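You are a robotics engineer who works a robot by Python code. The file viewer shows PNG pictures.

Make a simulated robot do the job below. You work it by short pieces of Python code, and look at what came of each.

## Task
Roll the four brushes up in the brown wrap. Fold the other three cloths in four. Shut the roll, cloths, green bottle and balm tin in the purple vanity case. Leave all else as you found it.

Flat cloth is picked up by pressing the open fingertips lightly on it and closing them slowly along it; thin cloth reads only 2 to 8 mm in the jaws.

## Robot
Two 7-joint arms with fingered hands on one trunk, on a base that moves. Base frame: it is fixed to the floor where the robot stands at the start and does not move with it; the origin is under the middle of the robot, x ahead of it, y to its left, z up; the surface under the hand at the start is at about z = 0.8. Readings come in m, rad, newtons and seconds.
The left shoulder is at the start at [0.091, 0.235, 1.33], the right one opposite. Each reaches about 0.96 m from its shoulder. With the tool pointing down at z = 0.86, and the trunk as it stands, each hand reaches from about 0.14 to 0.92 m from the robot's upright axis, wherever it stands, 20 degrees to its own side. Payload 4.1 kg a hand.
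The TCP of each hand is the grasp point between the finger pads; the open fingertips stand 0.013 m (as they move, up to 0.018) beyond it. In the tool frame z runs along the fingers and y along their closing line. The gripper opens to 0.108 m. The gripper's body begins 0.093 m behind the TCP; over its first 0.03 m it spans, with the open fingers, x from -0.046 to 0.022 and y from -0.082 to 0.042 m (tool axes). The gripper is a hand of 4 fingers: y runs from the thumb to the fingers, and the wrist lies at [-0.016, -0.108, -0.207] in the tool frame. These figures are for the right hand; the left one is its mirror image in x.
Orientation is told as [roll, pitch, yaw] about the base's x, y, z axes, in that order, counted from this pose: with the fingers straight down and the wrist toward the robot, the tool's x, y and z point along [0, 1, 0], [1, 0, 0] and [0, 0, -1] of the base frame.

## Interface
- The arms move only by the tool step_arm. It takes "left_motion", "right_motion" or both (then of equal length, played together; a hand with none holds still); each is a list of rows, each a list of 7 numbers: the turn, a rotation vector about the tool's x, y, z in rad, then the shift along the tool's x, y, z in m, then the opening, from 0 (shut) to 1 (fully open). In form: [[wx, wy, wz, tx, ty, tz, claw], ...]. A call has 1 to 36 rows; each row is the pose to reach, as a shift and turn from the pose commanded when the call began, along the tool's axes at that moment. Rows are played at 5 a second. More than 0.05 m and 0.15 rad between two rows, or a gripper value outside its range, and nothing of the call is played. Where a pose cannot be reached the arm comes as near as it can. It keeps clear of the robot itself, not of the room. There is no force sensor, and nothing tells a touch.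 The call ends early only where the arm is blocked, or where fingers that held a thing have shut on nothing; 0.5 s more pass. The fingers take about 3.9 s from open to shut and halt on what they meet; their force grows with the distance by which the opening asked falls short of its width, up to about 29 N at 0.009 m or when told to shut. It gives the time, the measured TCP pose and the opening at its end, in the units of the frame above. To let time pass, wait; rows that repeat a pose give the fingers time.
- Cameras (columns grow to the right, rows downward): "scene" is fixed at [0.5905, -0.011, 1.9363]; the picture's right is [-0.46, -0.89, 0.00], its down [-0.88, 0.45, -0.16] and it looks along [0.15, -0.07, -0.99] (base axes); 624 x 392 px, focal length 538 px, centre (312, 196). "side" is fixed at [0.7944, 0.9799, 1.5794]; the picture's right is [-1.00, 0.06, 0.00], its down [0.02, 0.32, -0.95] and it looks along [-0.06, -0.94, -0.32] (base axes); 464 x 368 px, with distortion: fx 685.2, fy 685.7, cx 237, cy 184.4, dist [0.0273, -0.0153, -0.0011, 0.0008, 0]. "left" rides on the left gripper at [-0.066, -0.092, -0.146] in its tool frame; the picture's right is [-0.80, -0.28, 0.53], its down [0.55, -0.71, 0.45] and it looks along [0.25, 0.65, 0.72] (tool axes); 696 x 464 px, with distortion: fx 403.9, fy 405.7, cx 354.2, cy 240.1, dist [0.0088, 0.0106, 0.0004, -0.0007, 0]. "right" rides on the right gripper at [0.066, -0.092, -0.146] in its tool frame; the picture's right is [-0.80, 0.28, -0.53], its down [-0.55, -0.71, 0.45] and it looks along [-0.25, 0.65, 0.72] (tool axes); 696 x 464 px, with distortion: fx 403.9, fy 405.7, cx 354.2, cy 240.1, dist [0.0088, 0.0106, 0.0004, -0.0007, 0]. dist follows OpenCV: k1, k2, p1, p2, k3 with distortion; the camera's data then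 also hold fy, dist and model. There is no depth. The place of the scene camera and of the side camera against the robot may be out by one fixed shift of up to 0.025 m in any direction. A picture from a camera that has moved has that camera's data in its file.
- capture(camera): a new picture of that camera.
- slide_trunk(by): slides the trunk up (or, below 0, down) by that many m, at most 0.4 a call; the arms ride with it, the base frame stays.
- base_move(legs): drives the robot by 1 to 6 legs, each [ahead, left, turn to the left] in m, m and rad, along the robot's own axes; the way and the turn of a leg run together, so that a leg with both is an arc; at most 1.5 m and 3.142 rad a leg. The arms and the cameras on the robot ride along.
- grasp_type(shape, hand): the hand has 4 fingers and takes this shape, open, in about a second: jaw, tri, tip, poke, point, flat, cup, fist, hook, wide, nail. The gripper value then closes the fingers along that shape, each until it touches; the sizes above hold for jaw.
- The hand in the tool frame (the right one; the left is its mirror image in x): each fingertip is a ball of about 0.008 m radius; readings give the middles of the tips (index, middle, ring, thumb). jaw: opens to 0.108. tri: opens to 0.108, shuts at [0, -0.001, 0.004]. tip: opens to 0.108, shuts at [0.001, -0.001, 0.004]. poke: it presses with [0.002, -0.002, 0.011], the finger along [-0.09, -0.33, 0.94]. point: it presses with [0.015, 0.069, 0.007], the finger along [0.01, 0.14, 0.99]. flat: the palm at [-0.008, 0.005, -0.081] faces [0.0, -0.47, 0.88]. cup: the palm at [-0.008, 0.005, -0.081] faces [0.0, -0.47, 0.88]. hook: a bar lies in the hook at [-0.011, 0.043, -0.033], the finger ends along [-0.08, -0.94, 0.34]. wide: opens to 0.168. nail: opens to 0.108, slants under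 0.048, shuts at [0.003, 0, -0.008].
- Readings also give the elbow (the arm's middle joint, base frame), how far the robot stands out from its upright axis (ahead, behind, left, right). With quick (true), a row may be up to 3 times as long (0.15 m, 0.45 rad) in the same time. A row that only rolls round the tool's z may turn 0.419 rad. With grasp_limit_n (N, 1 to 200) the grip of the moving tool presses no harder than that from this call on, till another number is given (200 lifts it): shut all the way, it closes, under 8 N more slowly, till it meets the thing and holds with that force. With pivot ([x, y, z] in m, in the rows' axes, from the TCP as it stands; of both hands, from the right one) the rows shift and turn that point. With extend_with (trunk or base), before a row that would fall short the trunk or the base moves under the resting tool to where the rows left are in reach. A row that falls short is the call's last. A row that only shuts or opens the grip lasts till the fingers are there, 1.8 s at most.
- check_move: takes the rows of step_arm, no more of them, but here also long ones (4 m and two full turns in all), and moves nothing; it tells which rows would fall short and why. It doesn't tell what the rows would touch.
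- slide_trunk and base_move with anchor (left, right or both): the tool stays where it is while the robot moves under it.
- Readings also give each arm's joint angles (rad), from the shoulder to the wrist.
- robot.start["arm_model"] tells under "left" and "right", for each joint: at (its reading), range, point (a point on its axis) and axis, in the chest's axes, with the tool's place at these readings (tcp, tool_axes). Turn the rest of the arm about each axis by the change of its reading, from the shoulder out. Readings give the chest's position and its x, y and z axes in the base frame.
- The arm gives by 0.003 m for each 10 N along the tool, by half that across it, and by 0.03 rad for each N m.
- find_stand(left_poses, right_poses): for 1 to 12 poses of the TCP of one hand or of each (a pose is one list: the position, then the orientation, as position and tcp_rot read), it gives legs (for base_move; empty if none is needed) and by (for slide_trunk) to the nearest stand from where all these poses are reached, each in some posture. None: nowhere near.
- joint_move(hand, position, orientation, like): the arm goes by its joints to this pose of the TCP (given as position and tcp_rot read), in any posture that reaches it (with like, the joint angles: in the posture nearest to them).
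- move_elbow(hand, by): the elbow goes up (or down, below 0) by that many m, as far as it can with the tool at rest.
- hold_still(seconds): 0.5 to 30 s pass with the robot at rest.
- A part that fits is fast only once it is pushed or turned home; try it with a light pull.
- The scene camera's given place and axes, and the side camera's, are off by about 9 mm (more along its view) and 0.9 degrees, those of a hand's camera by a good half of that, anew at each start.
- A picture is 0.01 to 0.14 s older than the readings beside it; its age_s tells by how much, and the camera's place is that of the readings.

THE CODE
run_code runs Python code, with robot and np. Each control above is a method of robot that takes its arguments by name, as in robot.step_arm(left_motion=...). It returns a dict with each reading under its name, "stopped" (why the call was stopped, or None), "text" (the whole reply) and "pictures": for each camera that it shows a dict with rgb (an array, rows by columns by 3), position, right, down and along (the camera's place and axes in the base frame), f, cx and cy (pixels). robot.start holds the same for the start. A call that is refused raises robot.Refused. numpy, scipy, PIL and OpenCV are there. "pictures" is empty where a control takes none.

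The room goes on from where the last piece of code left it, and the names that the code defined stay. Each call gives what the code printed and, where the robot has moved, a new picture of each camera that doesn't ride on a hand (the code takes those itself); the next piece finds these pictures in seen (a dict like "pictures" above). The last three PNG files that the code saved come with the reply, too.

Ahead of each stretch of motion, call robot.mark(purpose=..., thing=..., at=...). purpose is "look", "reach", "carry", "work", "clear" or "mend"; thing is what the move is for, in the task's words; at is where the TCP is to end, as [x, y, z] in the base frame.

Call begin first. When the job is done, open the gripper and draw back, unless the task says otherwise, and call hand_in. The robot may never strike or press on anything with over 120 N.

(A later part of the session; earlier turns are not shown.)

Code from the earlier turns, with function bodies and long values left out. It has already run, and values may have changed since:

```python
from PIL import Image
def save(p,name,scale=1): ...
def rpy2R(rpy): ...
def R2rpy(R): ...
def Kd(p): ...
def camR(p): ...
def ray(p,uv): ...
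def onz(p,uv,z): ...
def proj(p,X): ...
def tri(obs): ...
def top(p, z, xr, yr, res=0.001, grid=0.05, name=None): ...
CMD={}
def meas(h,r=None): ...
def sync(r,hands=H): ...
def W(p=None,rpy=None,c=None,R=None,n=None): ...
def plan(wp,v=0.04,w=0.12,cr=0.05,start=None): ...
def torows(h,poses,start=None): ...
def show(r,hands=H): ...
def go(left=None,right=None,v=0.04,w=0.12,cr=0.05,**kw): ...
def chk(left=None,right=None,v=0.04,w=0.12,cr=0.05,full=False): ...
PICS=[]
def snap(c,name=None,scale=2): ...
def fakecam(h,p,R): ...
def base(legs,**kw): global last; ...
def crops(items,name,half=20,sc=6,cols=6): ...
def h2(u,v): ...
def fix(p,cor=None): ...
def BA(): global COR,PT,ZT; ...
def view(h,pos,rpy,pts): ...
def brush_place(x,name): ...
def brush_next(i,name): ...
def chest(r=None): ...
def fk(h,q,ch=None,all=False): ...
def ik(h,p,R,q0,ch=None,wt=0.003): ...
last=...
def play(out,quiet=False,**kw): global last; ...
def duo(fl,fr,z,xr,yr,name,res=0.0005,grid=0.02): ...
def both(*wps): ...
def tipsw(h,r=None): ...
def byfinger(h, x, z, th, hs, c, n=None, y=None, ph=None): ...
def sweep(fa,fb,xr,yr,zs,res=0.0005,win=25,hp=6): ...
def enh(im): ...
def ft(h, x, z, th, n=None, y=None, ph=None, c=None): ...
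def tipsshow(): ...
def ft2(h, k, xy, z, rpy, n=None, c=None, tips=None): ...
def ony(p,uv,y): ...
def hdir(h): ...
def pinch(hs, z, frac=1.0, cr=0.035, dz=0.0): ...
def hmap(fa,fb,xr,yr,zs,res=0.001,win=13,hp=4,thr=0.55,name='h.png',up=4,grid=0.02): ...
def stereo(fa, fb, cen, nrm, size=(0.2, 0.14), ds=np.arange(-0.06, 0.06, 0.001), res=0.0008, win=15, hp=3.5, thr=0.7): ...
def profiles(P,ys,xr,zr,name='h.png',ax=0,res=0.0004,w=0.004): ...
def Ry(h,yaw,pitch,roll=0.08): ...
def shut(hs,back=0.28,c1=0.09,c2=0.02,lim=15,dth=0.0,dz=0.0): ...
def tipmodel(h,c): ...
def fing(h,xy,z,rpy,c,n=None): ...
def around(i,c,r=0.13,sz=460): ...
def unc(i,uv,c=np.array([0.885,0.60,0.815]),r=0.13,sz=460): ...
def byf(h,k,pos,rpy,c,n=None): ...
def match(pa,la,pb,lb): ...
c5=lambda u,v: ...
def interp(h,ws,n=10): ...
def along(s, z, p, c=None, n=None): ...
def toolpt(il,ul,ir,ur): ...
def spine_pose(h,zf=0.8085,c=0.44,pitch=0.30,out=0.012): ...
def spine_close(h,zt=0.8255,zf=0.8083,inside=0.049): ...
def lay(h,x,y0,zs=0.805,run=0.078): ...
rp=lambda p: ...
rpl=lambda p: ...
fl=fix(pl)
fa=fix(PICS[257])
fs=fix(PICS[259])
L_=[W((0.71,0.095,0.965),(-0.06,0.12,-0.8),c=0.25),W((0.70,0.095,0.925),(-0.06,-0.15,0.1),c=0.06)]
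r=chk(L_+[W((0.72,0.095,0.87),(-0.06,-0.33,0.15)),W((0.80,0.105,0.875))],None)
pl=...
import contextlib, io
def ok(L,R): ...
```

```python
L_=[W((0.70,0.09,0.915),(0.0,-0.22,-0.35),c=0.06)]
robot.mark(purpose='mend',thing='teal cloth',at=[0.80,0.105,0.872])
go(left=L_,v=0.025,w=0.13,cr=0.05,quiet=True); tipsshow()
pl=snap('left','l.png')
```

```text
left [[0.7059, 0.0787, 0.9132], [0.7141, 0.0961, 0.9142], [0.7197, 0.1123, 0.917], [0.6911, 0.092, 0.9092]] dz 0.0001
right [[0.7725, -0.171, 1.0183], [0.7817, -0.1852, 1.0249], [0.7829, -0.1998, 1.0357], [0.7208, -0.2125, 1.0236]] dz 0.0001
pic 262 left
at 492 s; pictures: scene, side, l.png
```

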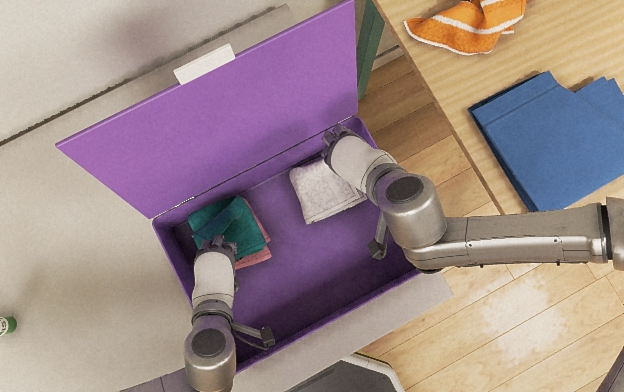

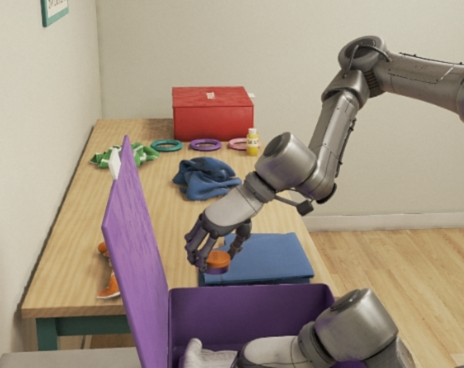

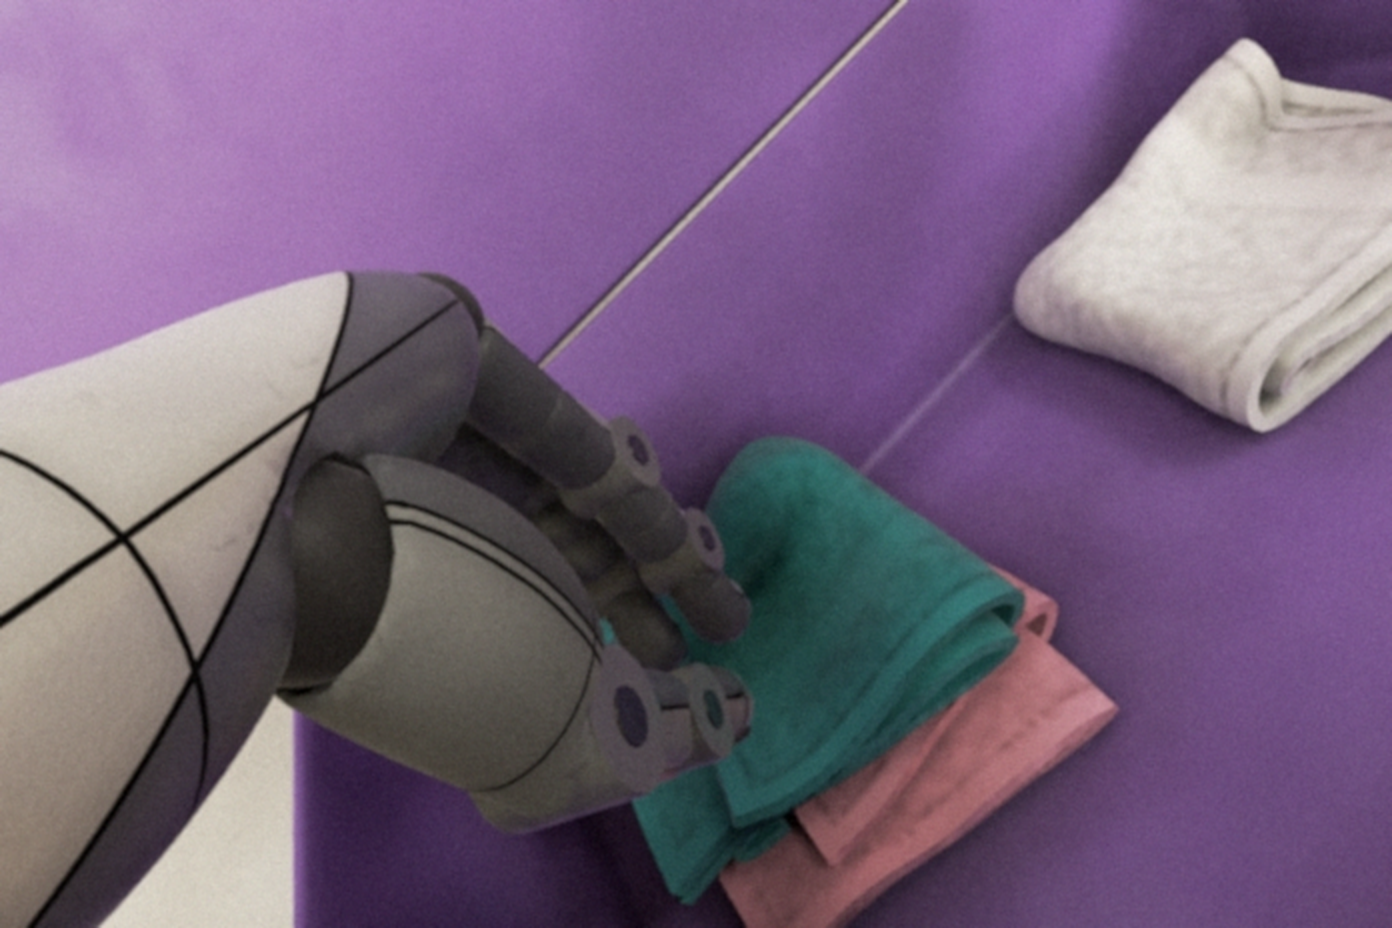

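```python
fb=fix(pl); fl=fix(PICS[260])
print('top corner',tri([(fb,h2(735,820)),(fl,h2(953,755))])); print('low corner',tri([(fb,h2(685,895)),(fl,h2(982,860))])); print('spine',tri([(fb,h2(1005,590)),(fl,h2(832,518))]))
print('pink top',tri([(fb,h2(832,862)),(fl,h2(968,732))]))
acc=np.mean([np.asarray(snap('scene')['rgb']).astype(float) for _ in range(4)],0); fs=fix(PICS[-1])
Image.fromarray(np.clip(acc[180:285,175:285]*1.5,0,255).astype(np.uint8)).resize((1100,1050),Image.BICUBIC).save('z.png')
for z in (0.86,0.88,0.90): X=onz(fl,h2(822,803),z); print(z,((proj(fs,X)-[174.5,179.5])*10).round(),(proj(fb,X)*2).round())
print(((proj(fs,[[0.705,0.115,0.85],[0.70,0.02,0.85],[0.678,0.02,0.82]])-[174.5,179.5])*10).round(), ((proj(fs,tipsw('left'))-[174.5,179.5])*10).round())
```

```text
top corner (array([0.7021, 0.1162, 0.8629]), [8.457909030368015e-05, 8.457909030359796e-05])
low corner (array([0.7129, 0.1465, 0.8422]), [0.00035756421121348636, 0.0003575642112134514])
spine (array([0.701 , 0.0216, 0.85  ]), [0.00012250796052178182, 0.0001225079605218252])
pink top (array([0.6979, 0.1094, 0.8253]), [9.52255419347188e-05, 9.522554193469926e-05])
pic 263 scene
pic 264 scene
pic 265 scene
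pic 266 scene
0.86 [[392. 639.]] [[685. 703.]]
0.88 [[379. 660.]] [[649. 687.]]
0.9 [[366. 683.]] [[608. 669.]]
[[476. 850.]
 [917. 659.]
 [976. 765.]] [[594. 747.]
 [491. 748.]
 [398. 760.]
 [567. 850.]]
at 492 s; pictures: z.png
```

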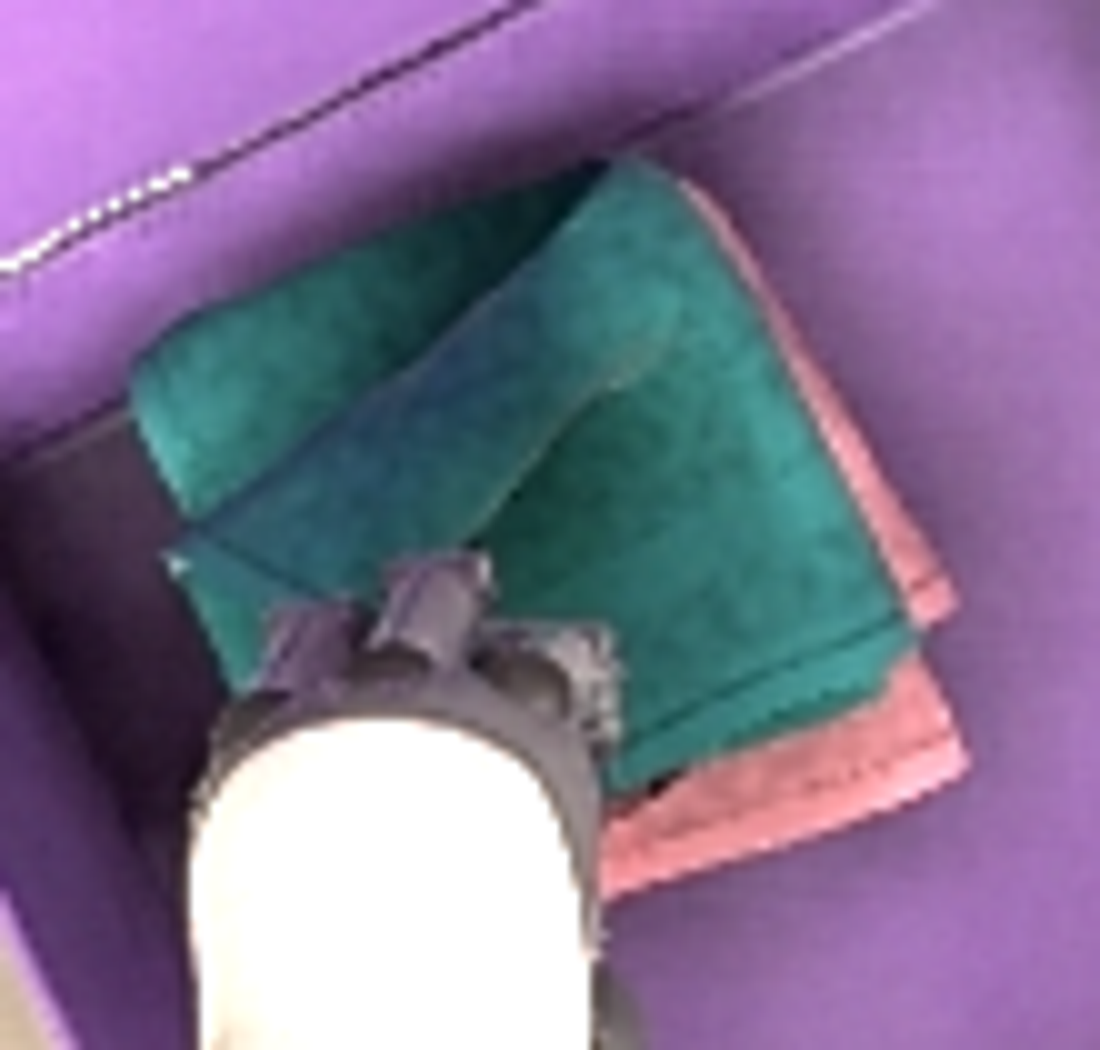

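```python
rq=lambda p:(0.0,p,-0.35)
L_=[byf('left',1,(0.716,0.096,0.873),rq(-0.22),0.06),byf('left',1,(0.735,0.097,0.868),rq(-0.22),0.06),byf('left',1,(0.762,0.100,0.868),rq(-0.28),0.06),byf('left',1,(0.786,0.104,0.877),rq(-0.38),0.06),byf('left',1,(0.802,0.107,0.876),rq(-0.42),0.06)]
r=chk(L_,None)
if 'every row' in r['text']:
    go(left=L_,v=0.012,quiet=True); tipsshow()
    pl=snap('left','l.png')
    Image.fromarray(np.clip(np.asarray(snap('scene')['rgb']).astype(float)[180:285,175:285]*1.4,0,255).astype(np.uint8)).resize((880,840),Image.BICUBIC).save('z.png')
```

```text
5 rows: every row is in reach
left fingertips at the last pose, as now bent (base frame): [[0.794, 0.09, 0.875], [0.802, 0.107, 0.876], [0.806, 0.123, 0.88], [0.779, 0.103, 0.868]]
left [[0.7948, 0.0896, 0.876], [0.802, 0.1065, 0.8754], [0.8065, 0.1241, 0.8791], [0.7788, 0.1047, 0.8678]] dz -0.0001
right [[0.7725, -0.1709, 1.0183], [0.7817, -0.1851, 1.0249], [0.7829, -0.1997, 1.0357], [0.7208, -0.2124, 1.0236]] dz 0.0001
pic 267 left
pic 268 scene
at 495 s; pictures: scene, side, l.png, z.png
```

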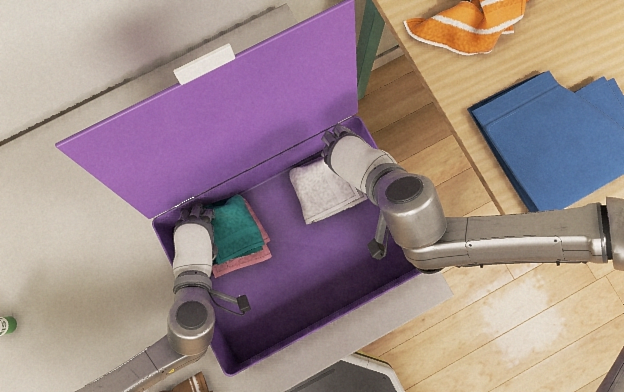

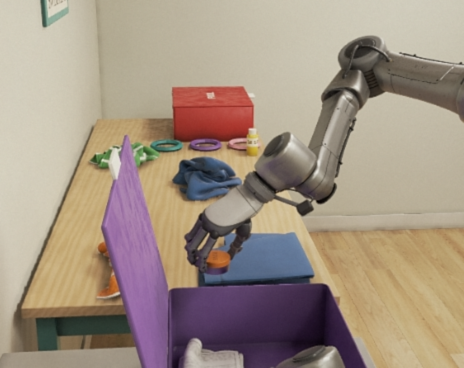

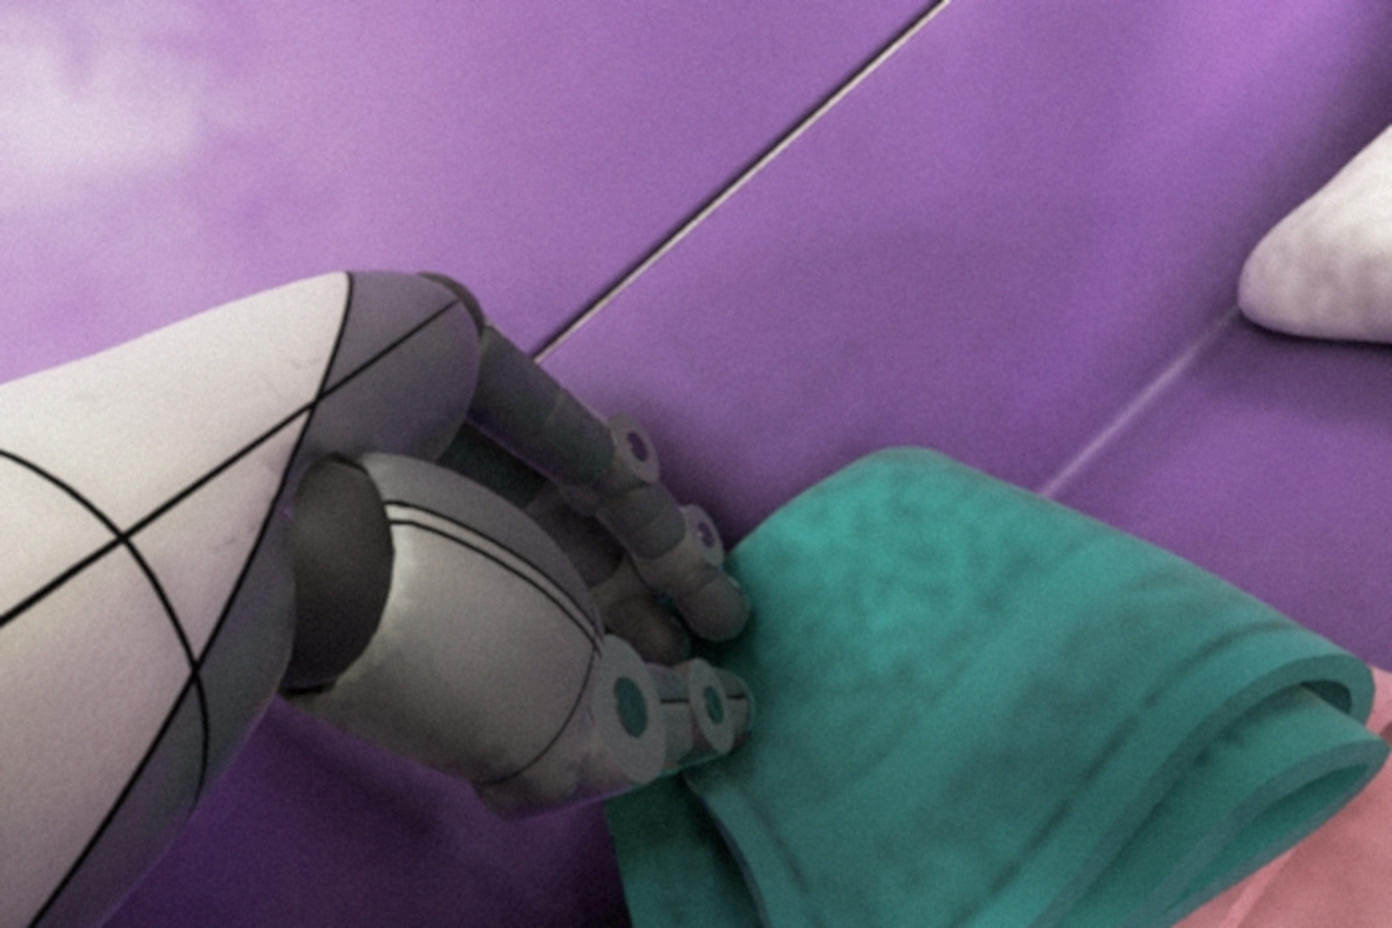

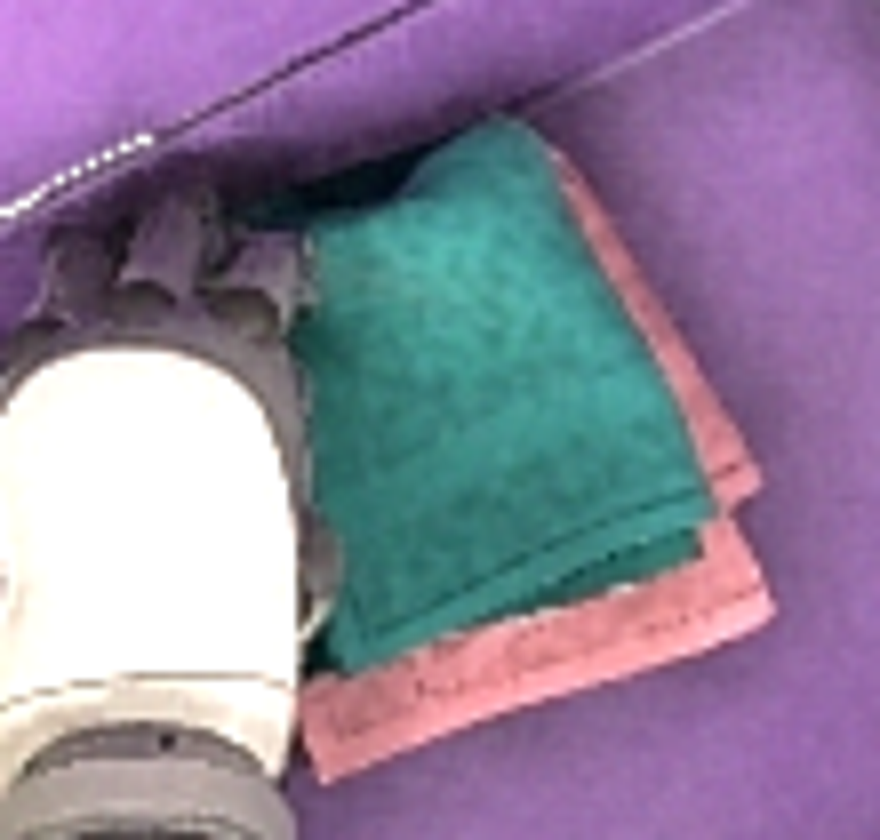

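```python
p=CMD['left'][0]
L_=[W(p+[-0.004,0,0.05],(0,-0.33,-0.4),c=0.15),W((0.75,0.16,1.0),(-0.03,-0.1,-0.7),c=0.35),W((0.75,0.34,1.02),(-0.06,0,-0.9),c=0.55),W((0.77,0.53,0.99),(-0.06,0,-0.9),c=0.62)]
R_=[W(CMD['right'][0]),W((0.742,-0.17,1.02)),W((0.735,-0.08,0.98),(-0.4,0,0.45)),W((0.735,-0.034,0.90),(-0.4,0,0.40))]
r=chk(L_,R_)
if 'every row' in r['text']:
    robot.mark(purpose='carry',thing='balm tin',at=[0.735,-0.034,0.825])
    go(left=L_,right=R_,v=0.035,cr=0.05,quiet=True); print(last['right_width'])
    pl=snap('left','l.png'); pr=snap('right','r.png')
    Image.fromarray(np.clip(np.asarray(snap('scene')['rgb']).astype(float)[130:300,160:380]*1.3,0,255).astype(np.uint8)).resize((1320,1020),Image.BICUBIC).save('z.png')
```

```text
17 rows: every row is in reach
left fingertips at the last pose, as now bent (base frame): [[0.77, 0.515, 0.986], [0.784, 0.527, 0.984], [0.798, 0.538, 0.988], [0.762, 0.539, 0.986]]
right fingertips at the last pose, as now bent (base frame): [[0.763, -0.015, 0.893], [0.77, -0.03, 0.9], [0.771, -0.046, 0.911], [0.707, -0.05, 0.898]]
0.0486
pic 269 left
pic 270 right
pic 271 scene
at 500 s; pictures: scene, side, l.png, r.png, z.png
```

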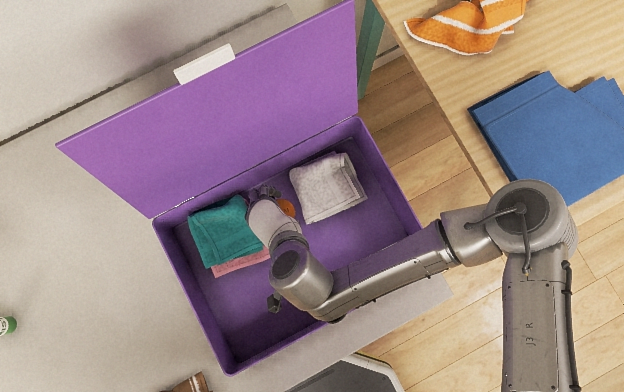

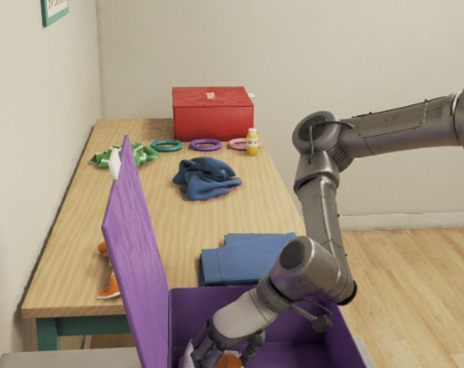

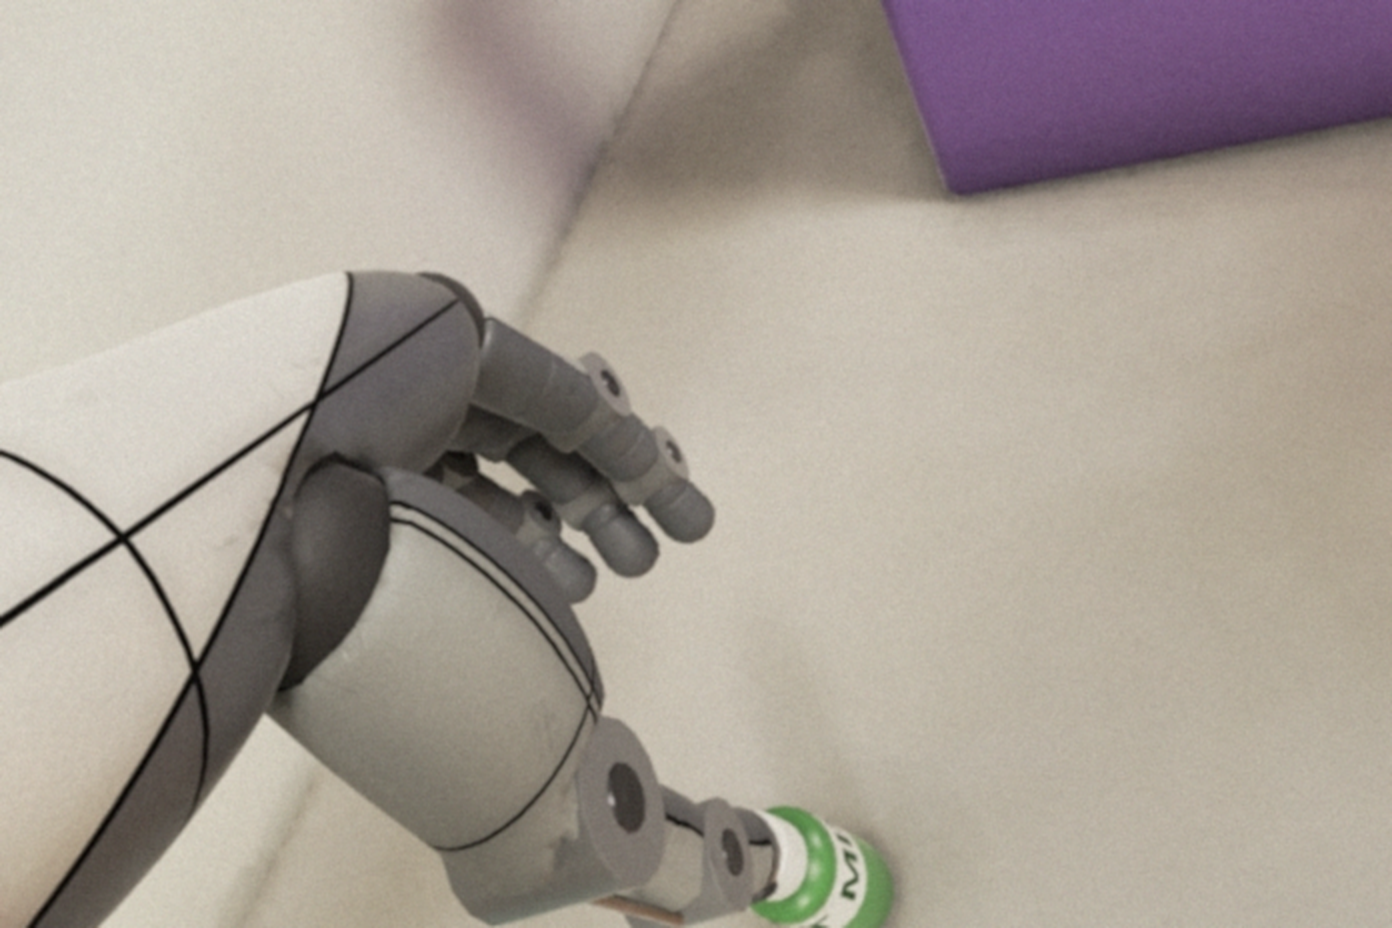

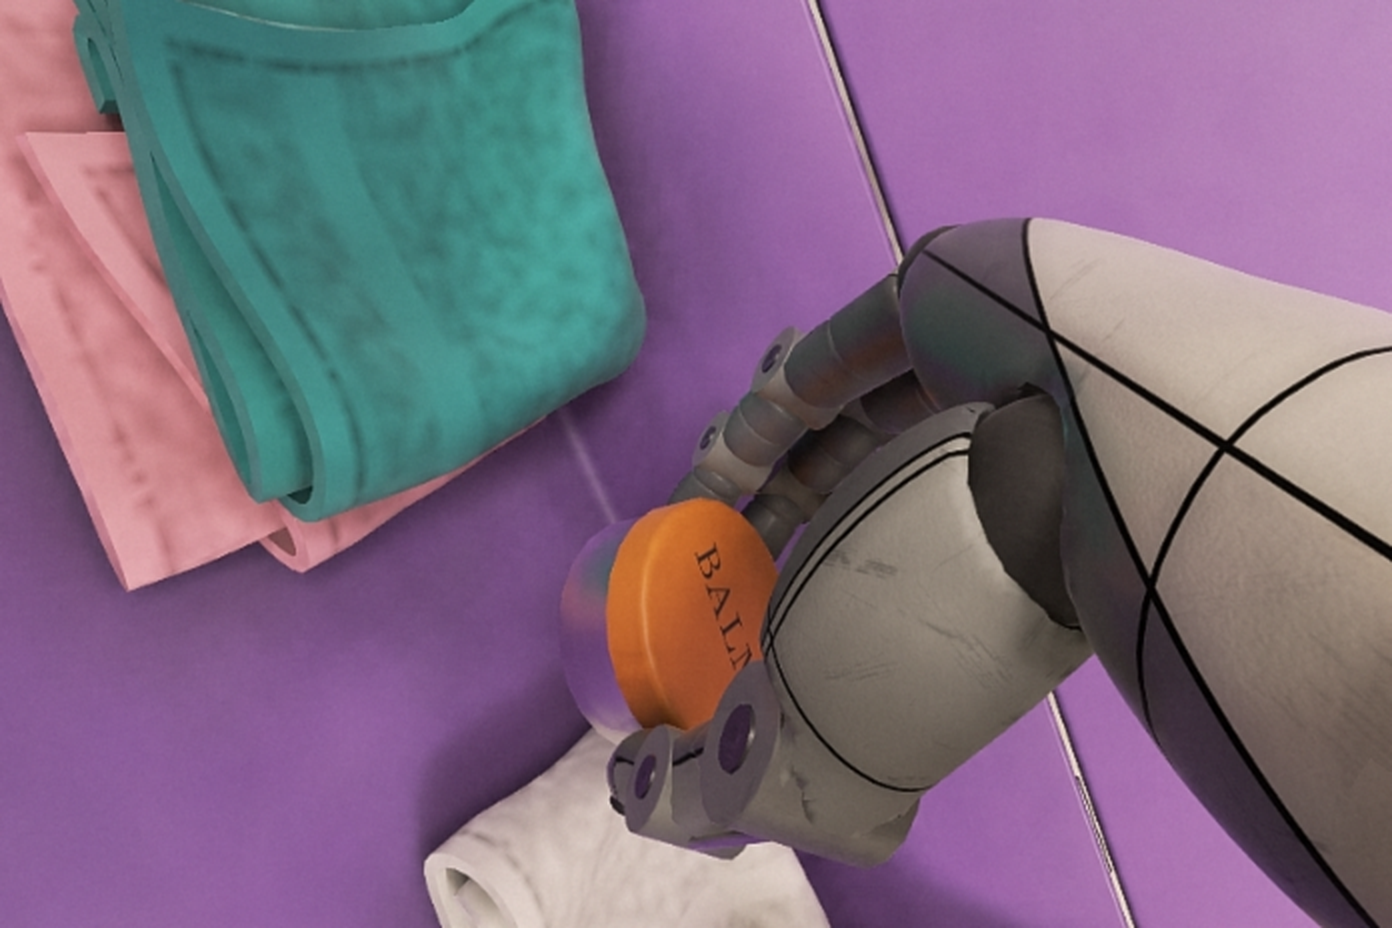

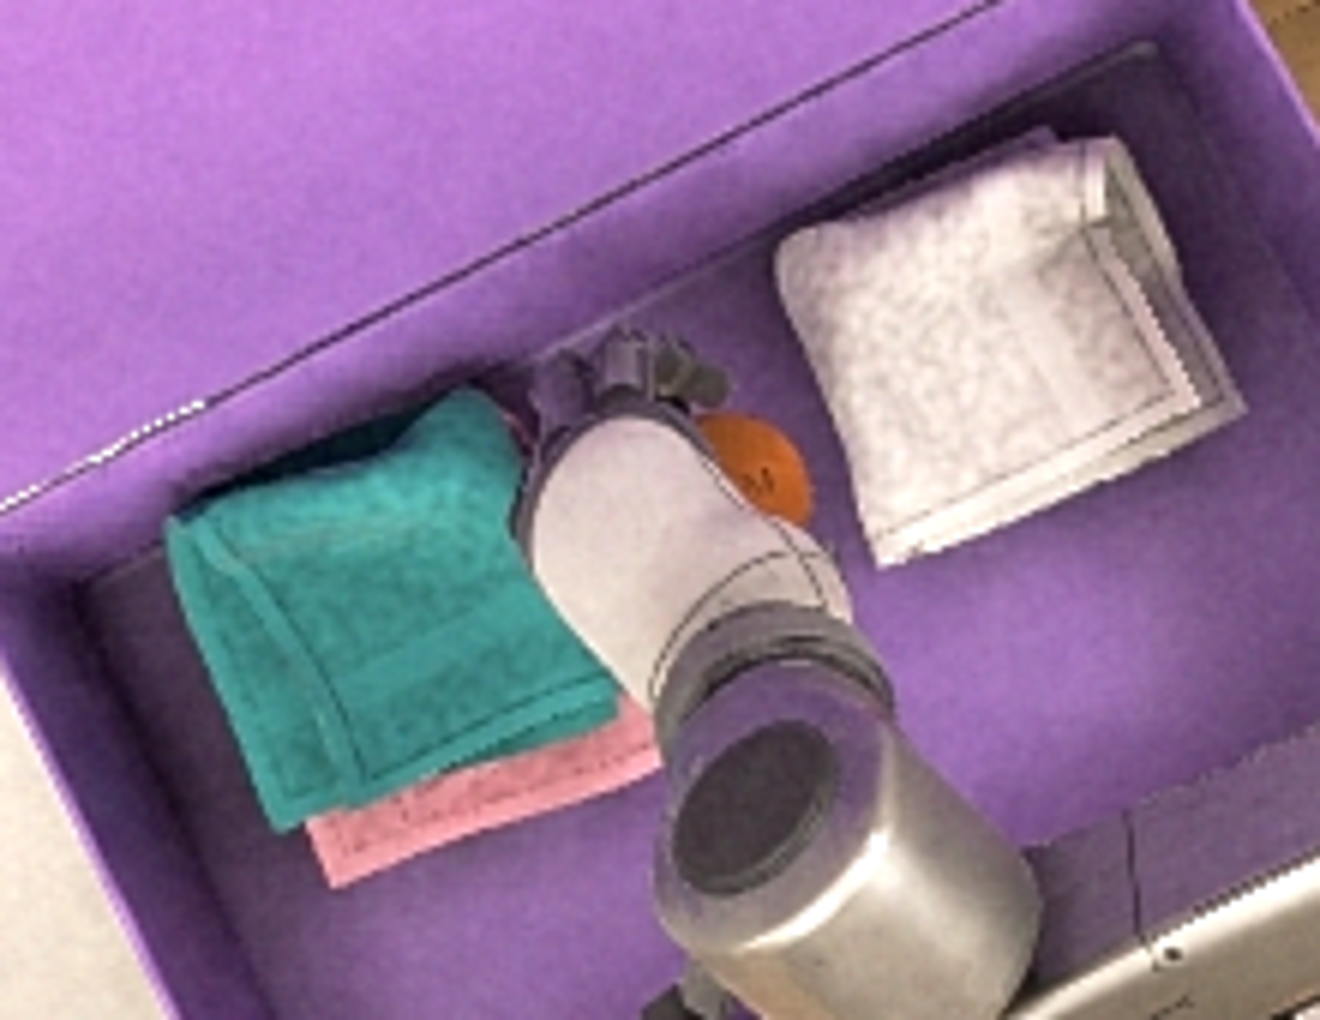

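```python
fs=fix(PICS[271]); fd=fix(snap('side'))
print(tri([(fs,(334,318)),(fd,(347,294))])); print(tri([(fs,(274,303)),(fd,(322,323))]), meas('right')[0]+meas('right')[1]@np.array([0.066,-0.092,-0.146]), meas('right')[0]+meas('right')[1]@np.array([-0.016,-0.108,-0.207]), last['right_elbow'])
Image.fromarray(np.clip(np.asarray(pr['rgb']).astype(float)[0:110,0:130]*1.5,0,255).astype(np.uint8)).resize((1040,880),Image.BICUBIC).save('z.png')
Image.fromarray(np.clip(np.asarray(PICS[262]['rgb']).astype(float)[350:464,300:460]*2.2,0,255).astype(np.uint8)).resize((1280,912),Image.BICUBIC).save('z2.png')
Image.fromarray(np.asarray(fd['rgb']).astype(np.uint8)[200:368,160:400]).resize((1200,840),Image.BICUBIC).save('z3.png')
```

```text
pic 272 side
(array([ 0.5286, -0.0362,  1.0275]), [0.0030881996252520097, 0.0030881996252519754])
(array([0.5898, 0.0427, 1.0205]), [0.001348207807119349, 0.0013482078071192693]) [0.6043 0.0381 1.0087] [ 0.6098 -0.0156  1.097 ] [0.524, -0.326, 1.213]
at 500 s; pictures: z.png, z2.png, z3.png
```

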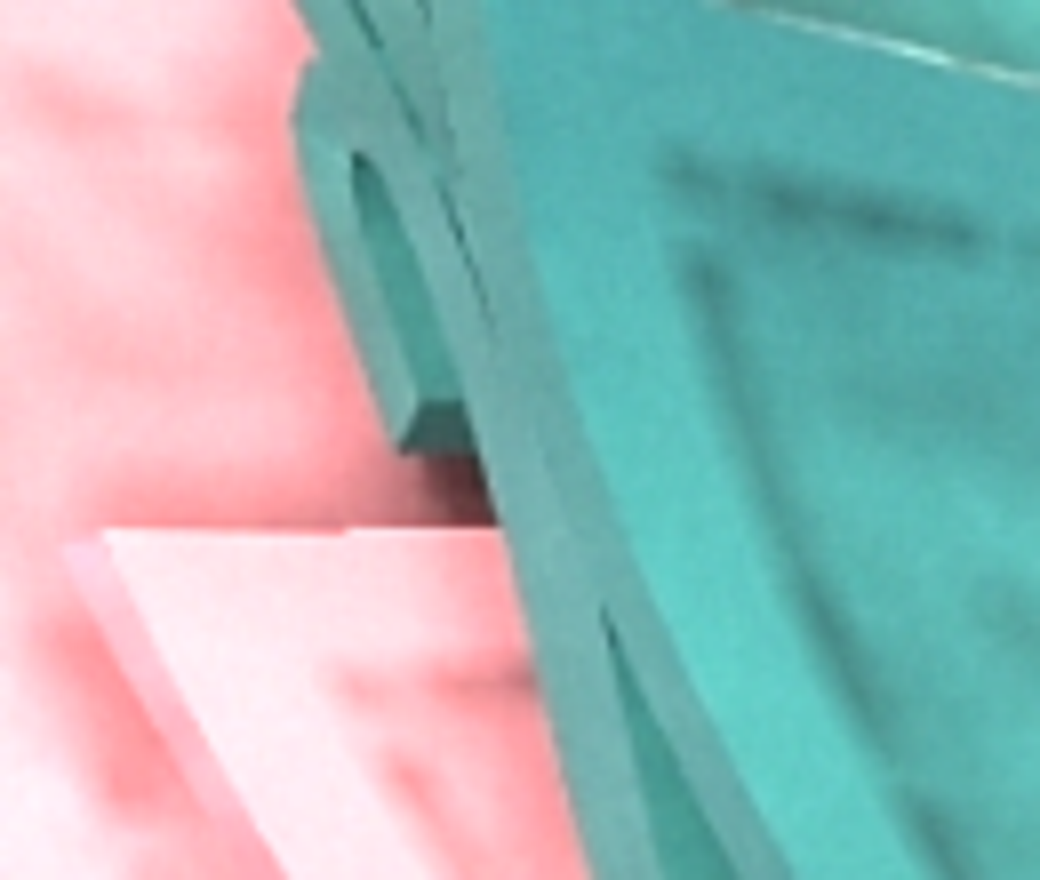

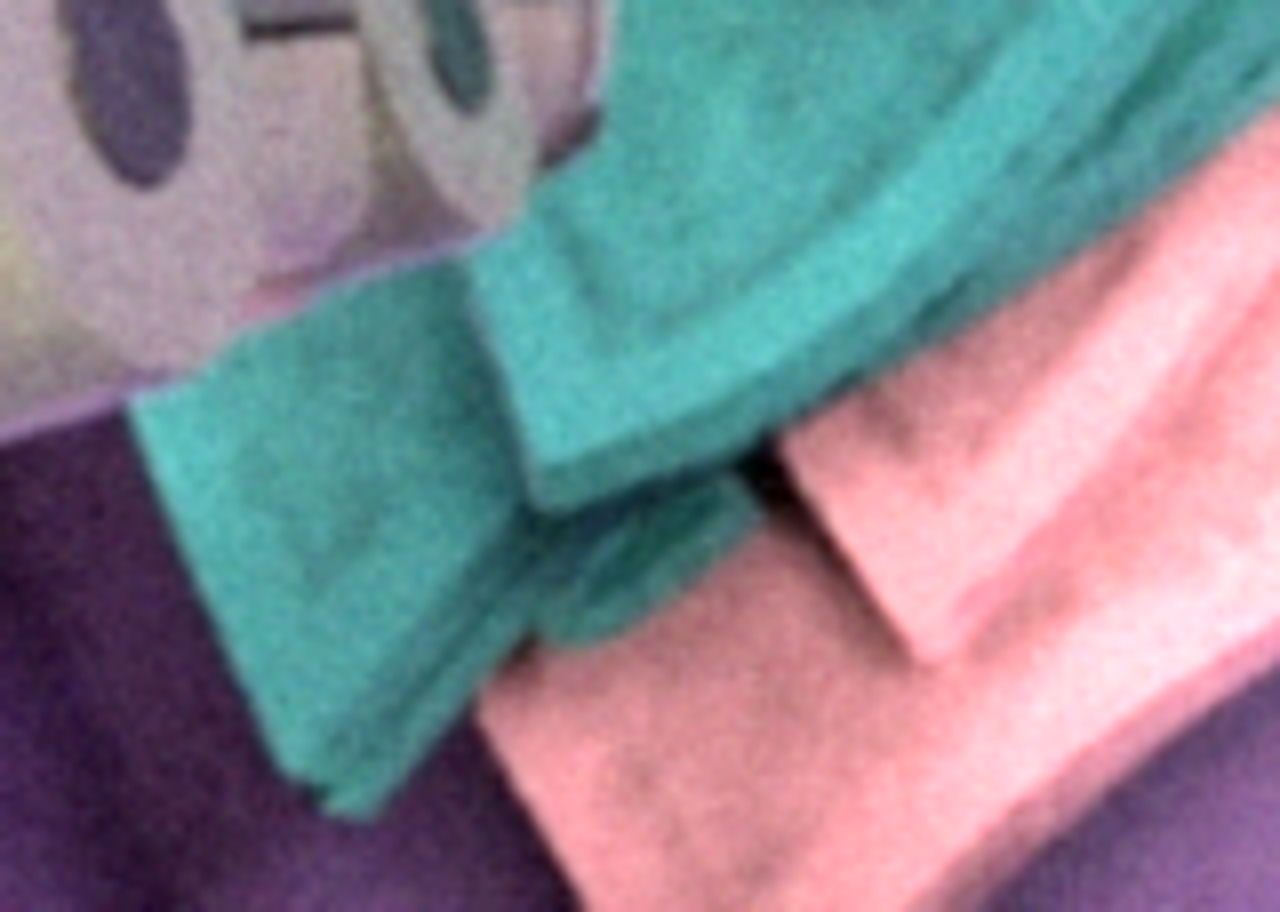

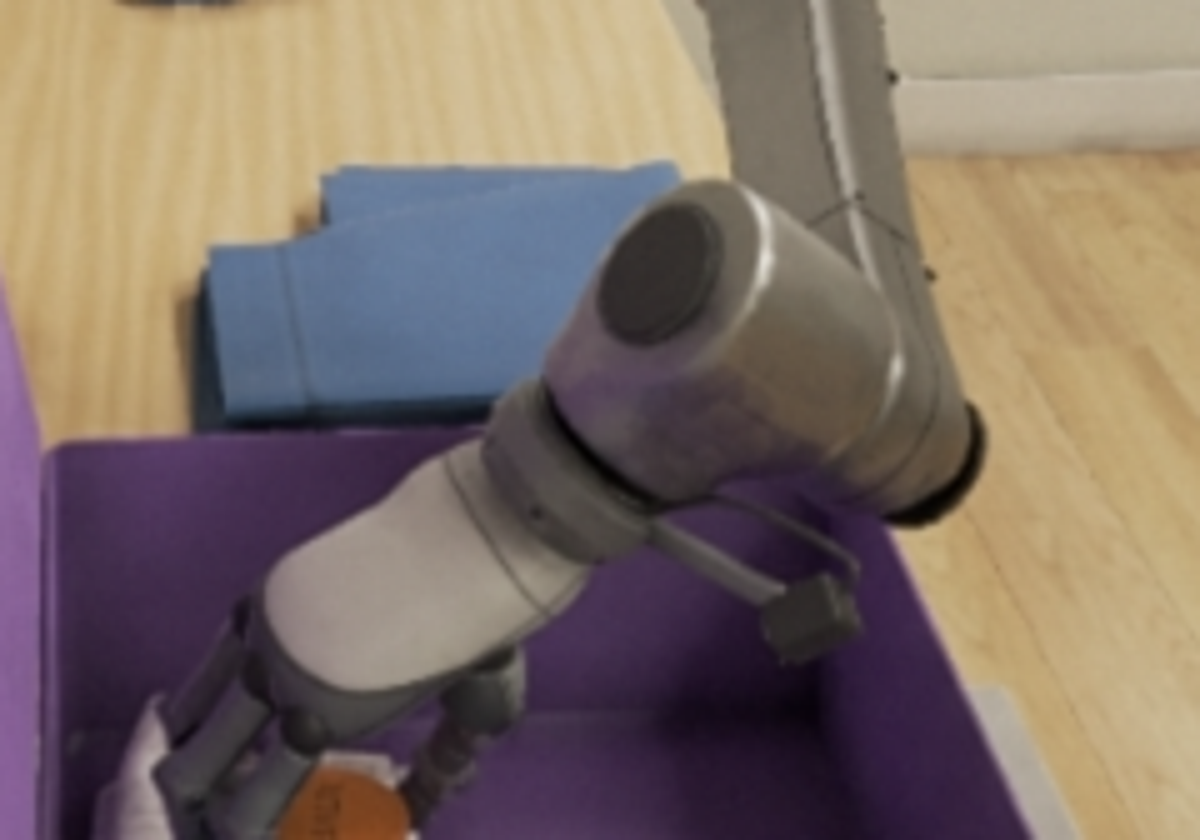

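```python
def endcap(h):
    p,R=meas(h); s=1 if h=='right' else -1
    w=p+R@np.array([-0.016*s,-0.108,-0.207]); f=w-np.array(last[h+'_elbow']); a=np.cross(f,R@np.array([0,0.6065,0.795])); a/=np.linalg.norm(a)
    return w.round(3),(w+0.109*a).round(3),(w-0.109*a).round(3)
print(endcap('right'))
R_=[W((0.747,-0.038,0.885),(-0.4,0.08,0.72)),W((0.75,-0.038,0.858),(-0.4,0.10,0.78))]
L_=[W((0.785,0.555,0.96),(-0.06,0,-0.9),c=0.62),W((0.79,0.562,0.925))]
r=chk(L_,R_)
if 'every row' in r['text']:
    go(left=L_,right=R_,v=0.02,quiet=True); print(last['right_width'],endcap('right'))
    pl=snap('left','l.png'); pr=snap('right','r.png')
```

```text
(array([ 0.61 , -0.016,  1.097]), array([ 0.53 , -0.021,  1.023]), array([ 0.69 , -0.01 ,  1.171]))
6 rows: every row is in reach
left fingertips at the last pose, as now bent (base frame): [[0.808, 0.524, 0.921], [0.823, 0.535, 0.92], [0.837, 0.545, 0.923], [0.768, 0.596, 0.921]]
right fingertips at the last pose, as now bent (base frame): [[0.768, -0.012, 0.848], [0.782, -0.022, 0.855], [0.788, -0.036, 0.866], [0.73, -0.063, 0.86]]
0.0486 (array([ 0.641, -0.053,  1.065]), array([ 0.554, -0.053,  0.999]), array([ 0.727, -0.052,  1.13 ]))
pic 273 left
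pic 274 right
at 502 s; pictures: scene, side, l.png, r.png
```

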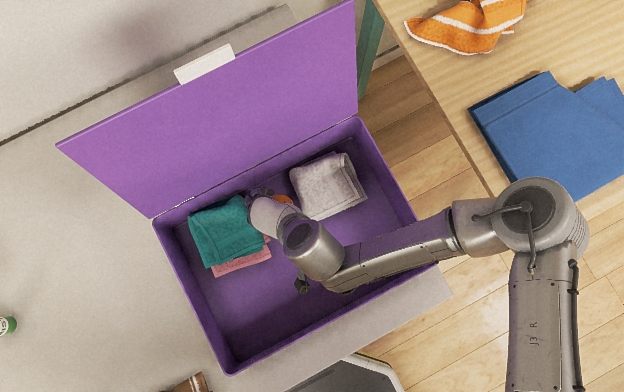

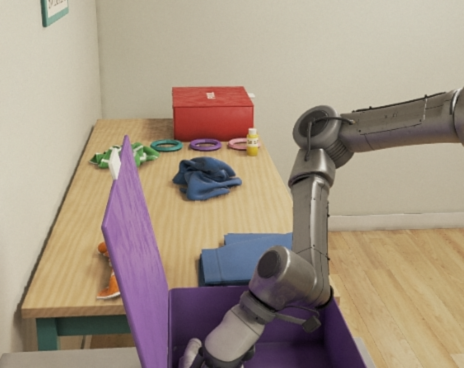

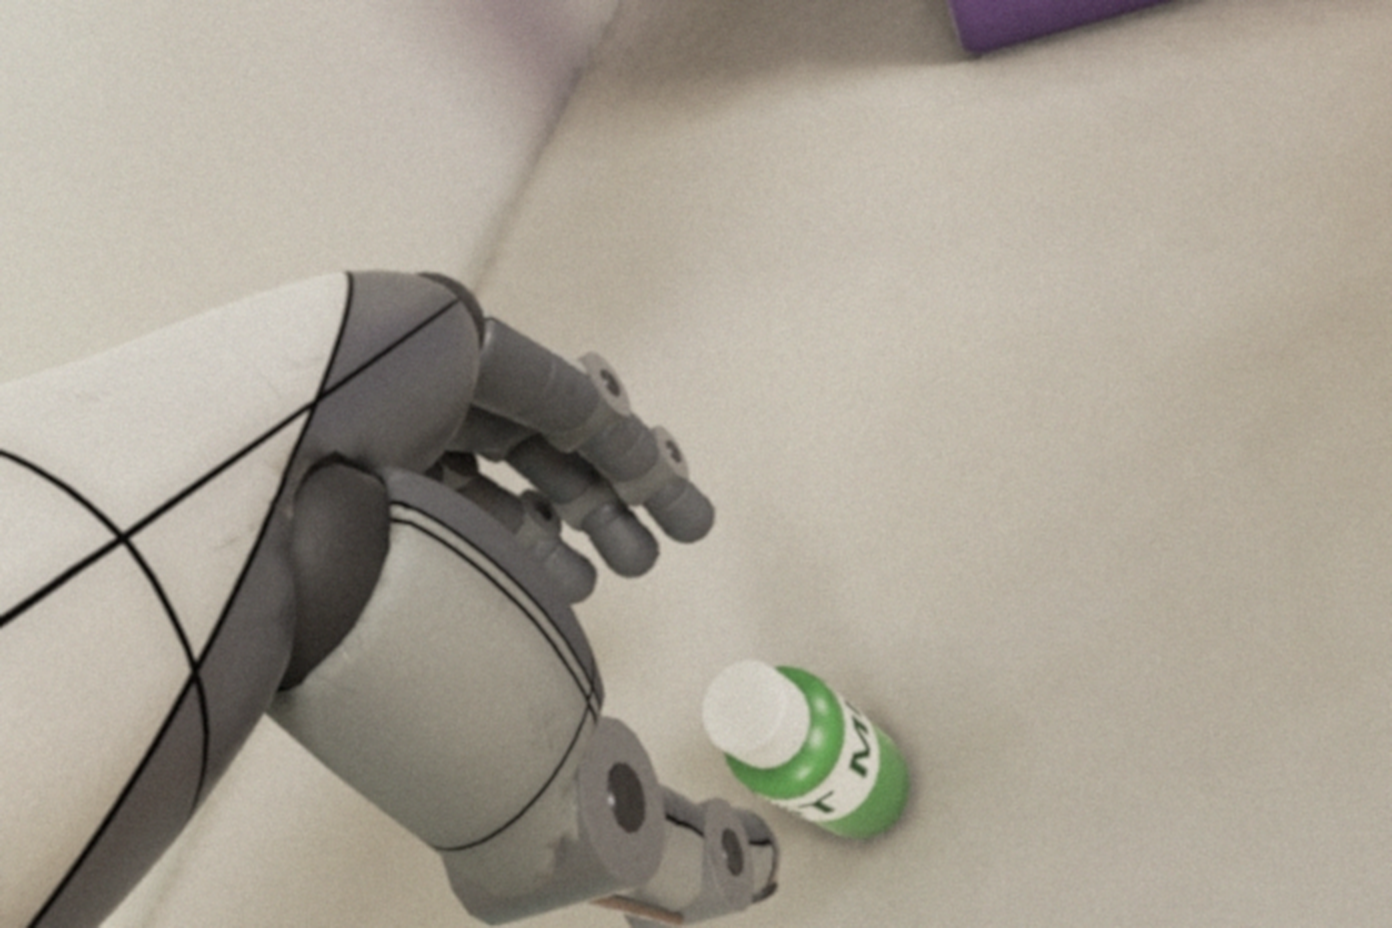

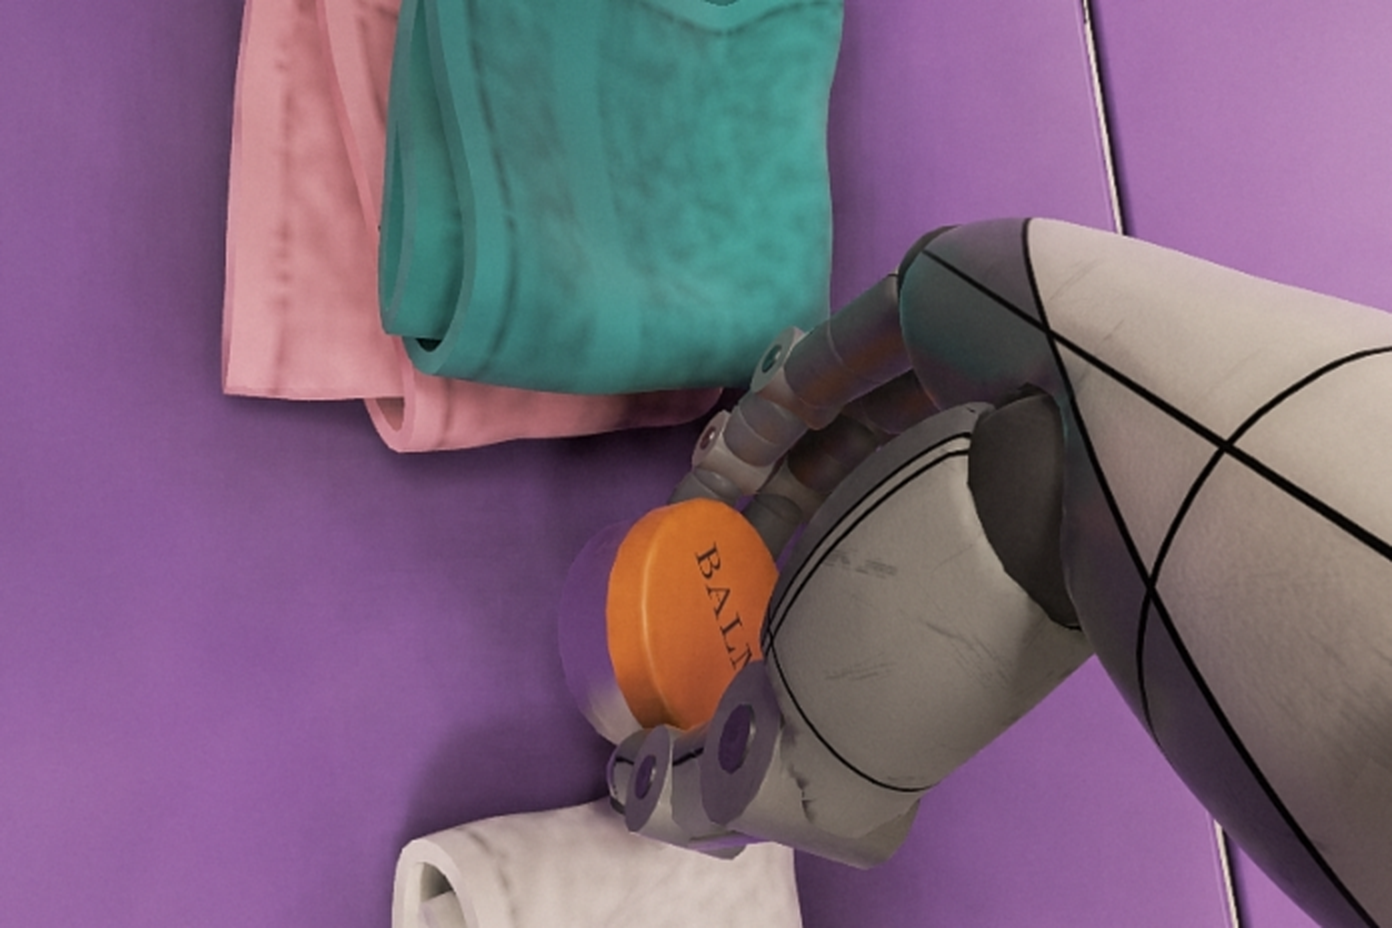

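```python
X,e_=tri([(fix(pl),h2(741,706)),(fix(PICS[207]),h2(1040,774)),(fix(PICS[176]),h2(972,86))]); print(X,e_, onz(fix(pl),h2(741,706),X[2]))
B0=onz(fix(pl),h2(741,706),X[2]); 
PB=np.array([B0[0],B0[1],0.857]); print(PB)
assert np.linalg.norm(PB[:2]-[0.793,0.564])<0.008
R_=[W((0.751,-0.037,0.836)),W((0.751,-0.037,0.8268),n=3),W((0.751,-0.037,0.8268),c=0.60,n=5)]
L_=[W(PB+[0,0,0.025],c=0.58),W(PB,c=0.52,n=3),W(PB,c=0.2,n=5)]
robot.mark(purpose='carry',thing='balm tin',at=[0.751,-0.037,0.827])
go(left=L_,right=R_,v=0.012,cr=0.07,quiet=True,grasp_limit_n=12); tipsshow(); print(last['left_width'],last['right_width'])
pl=snap('left','l.png'); pr=snap('right','r.png')
```

```text
[0.7941 0.5625 0.8879] [0.001252138967729169, 0.0006739017799686637, 0.0013240070401827392] [0.7954 0.5628 0.8879]
[0.7954 0.5628 0.857 ]
left [[0.8031, 0.5383, 0.8523], [0.818, 0.5509, 0.8512], [0.8283, 0.5659, 0.8554], [0.7831, 0.5805, 0.8533]] dz -0.0004
right [[0.7749, -0.0066, 0.8171], [0.7871, -0.0171, 0.824], [0.8, -0.0257, 0.8334], [0.7267, -0.0692, 0.8309]] dz 0.0006
0.0293 0.0646
pic 275 left
pic 276 right
at 507 s; pictures: scene, side, l.png, r.png
```

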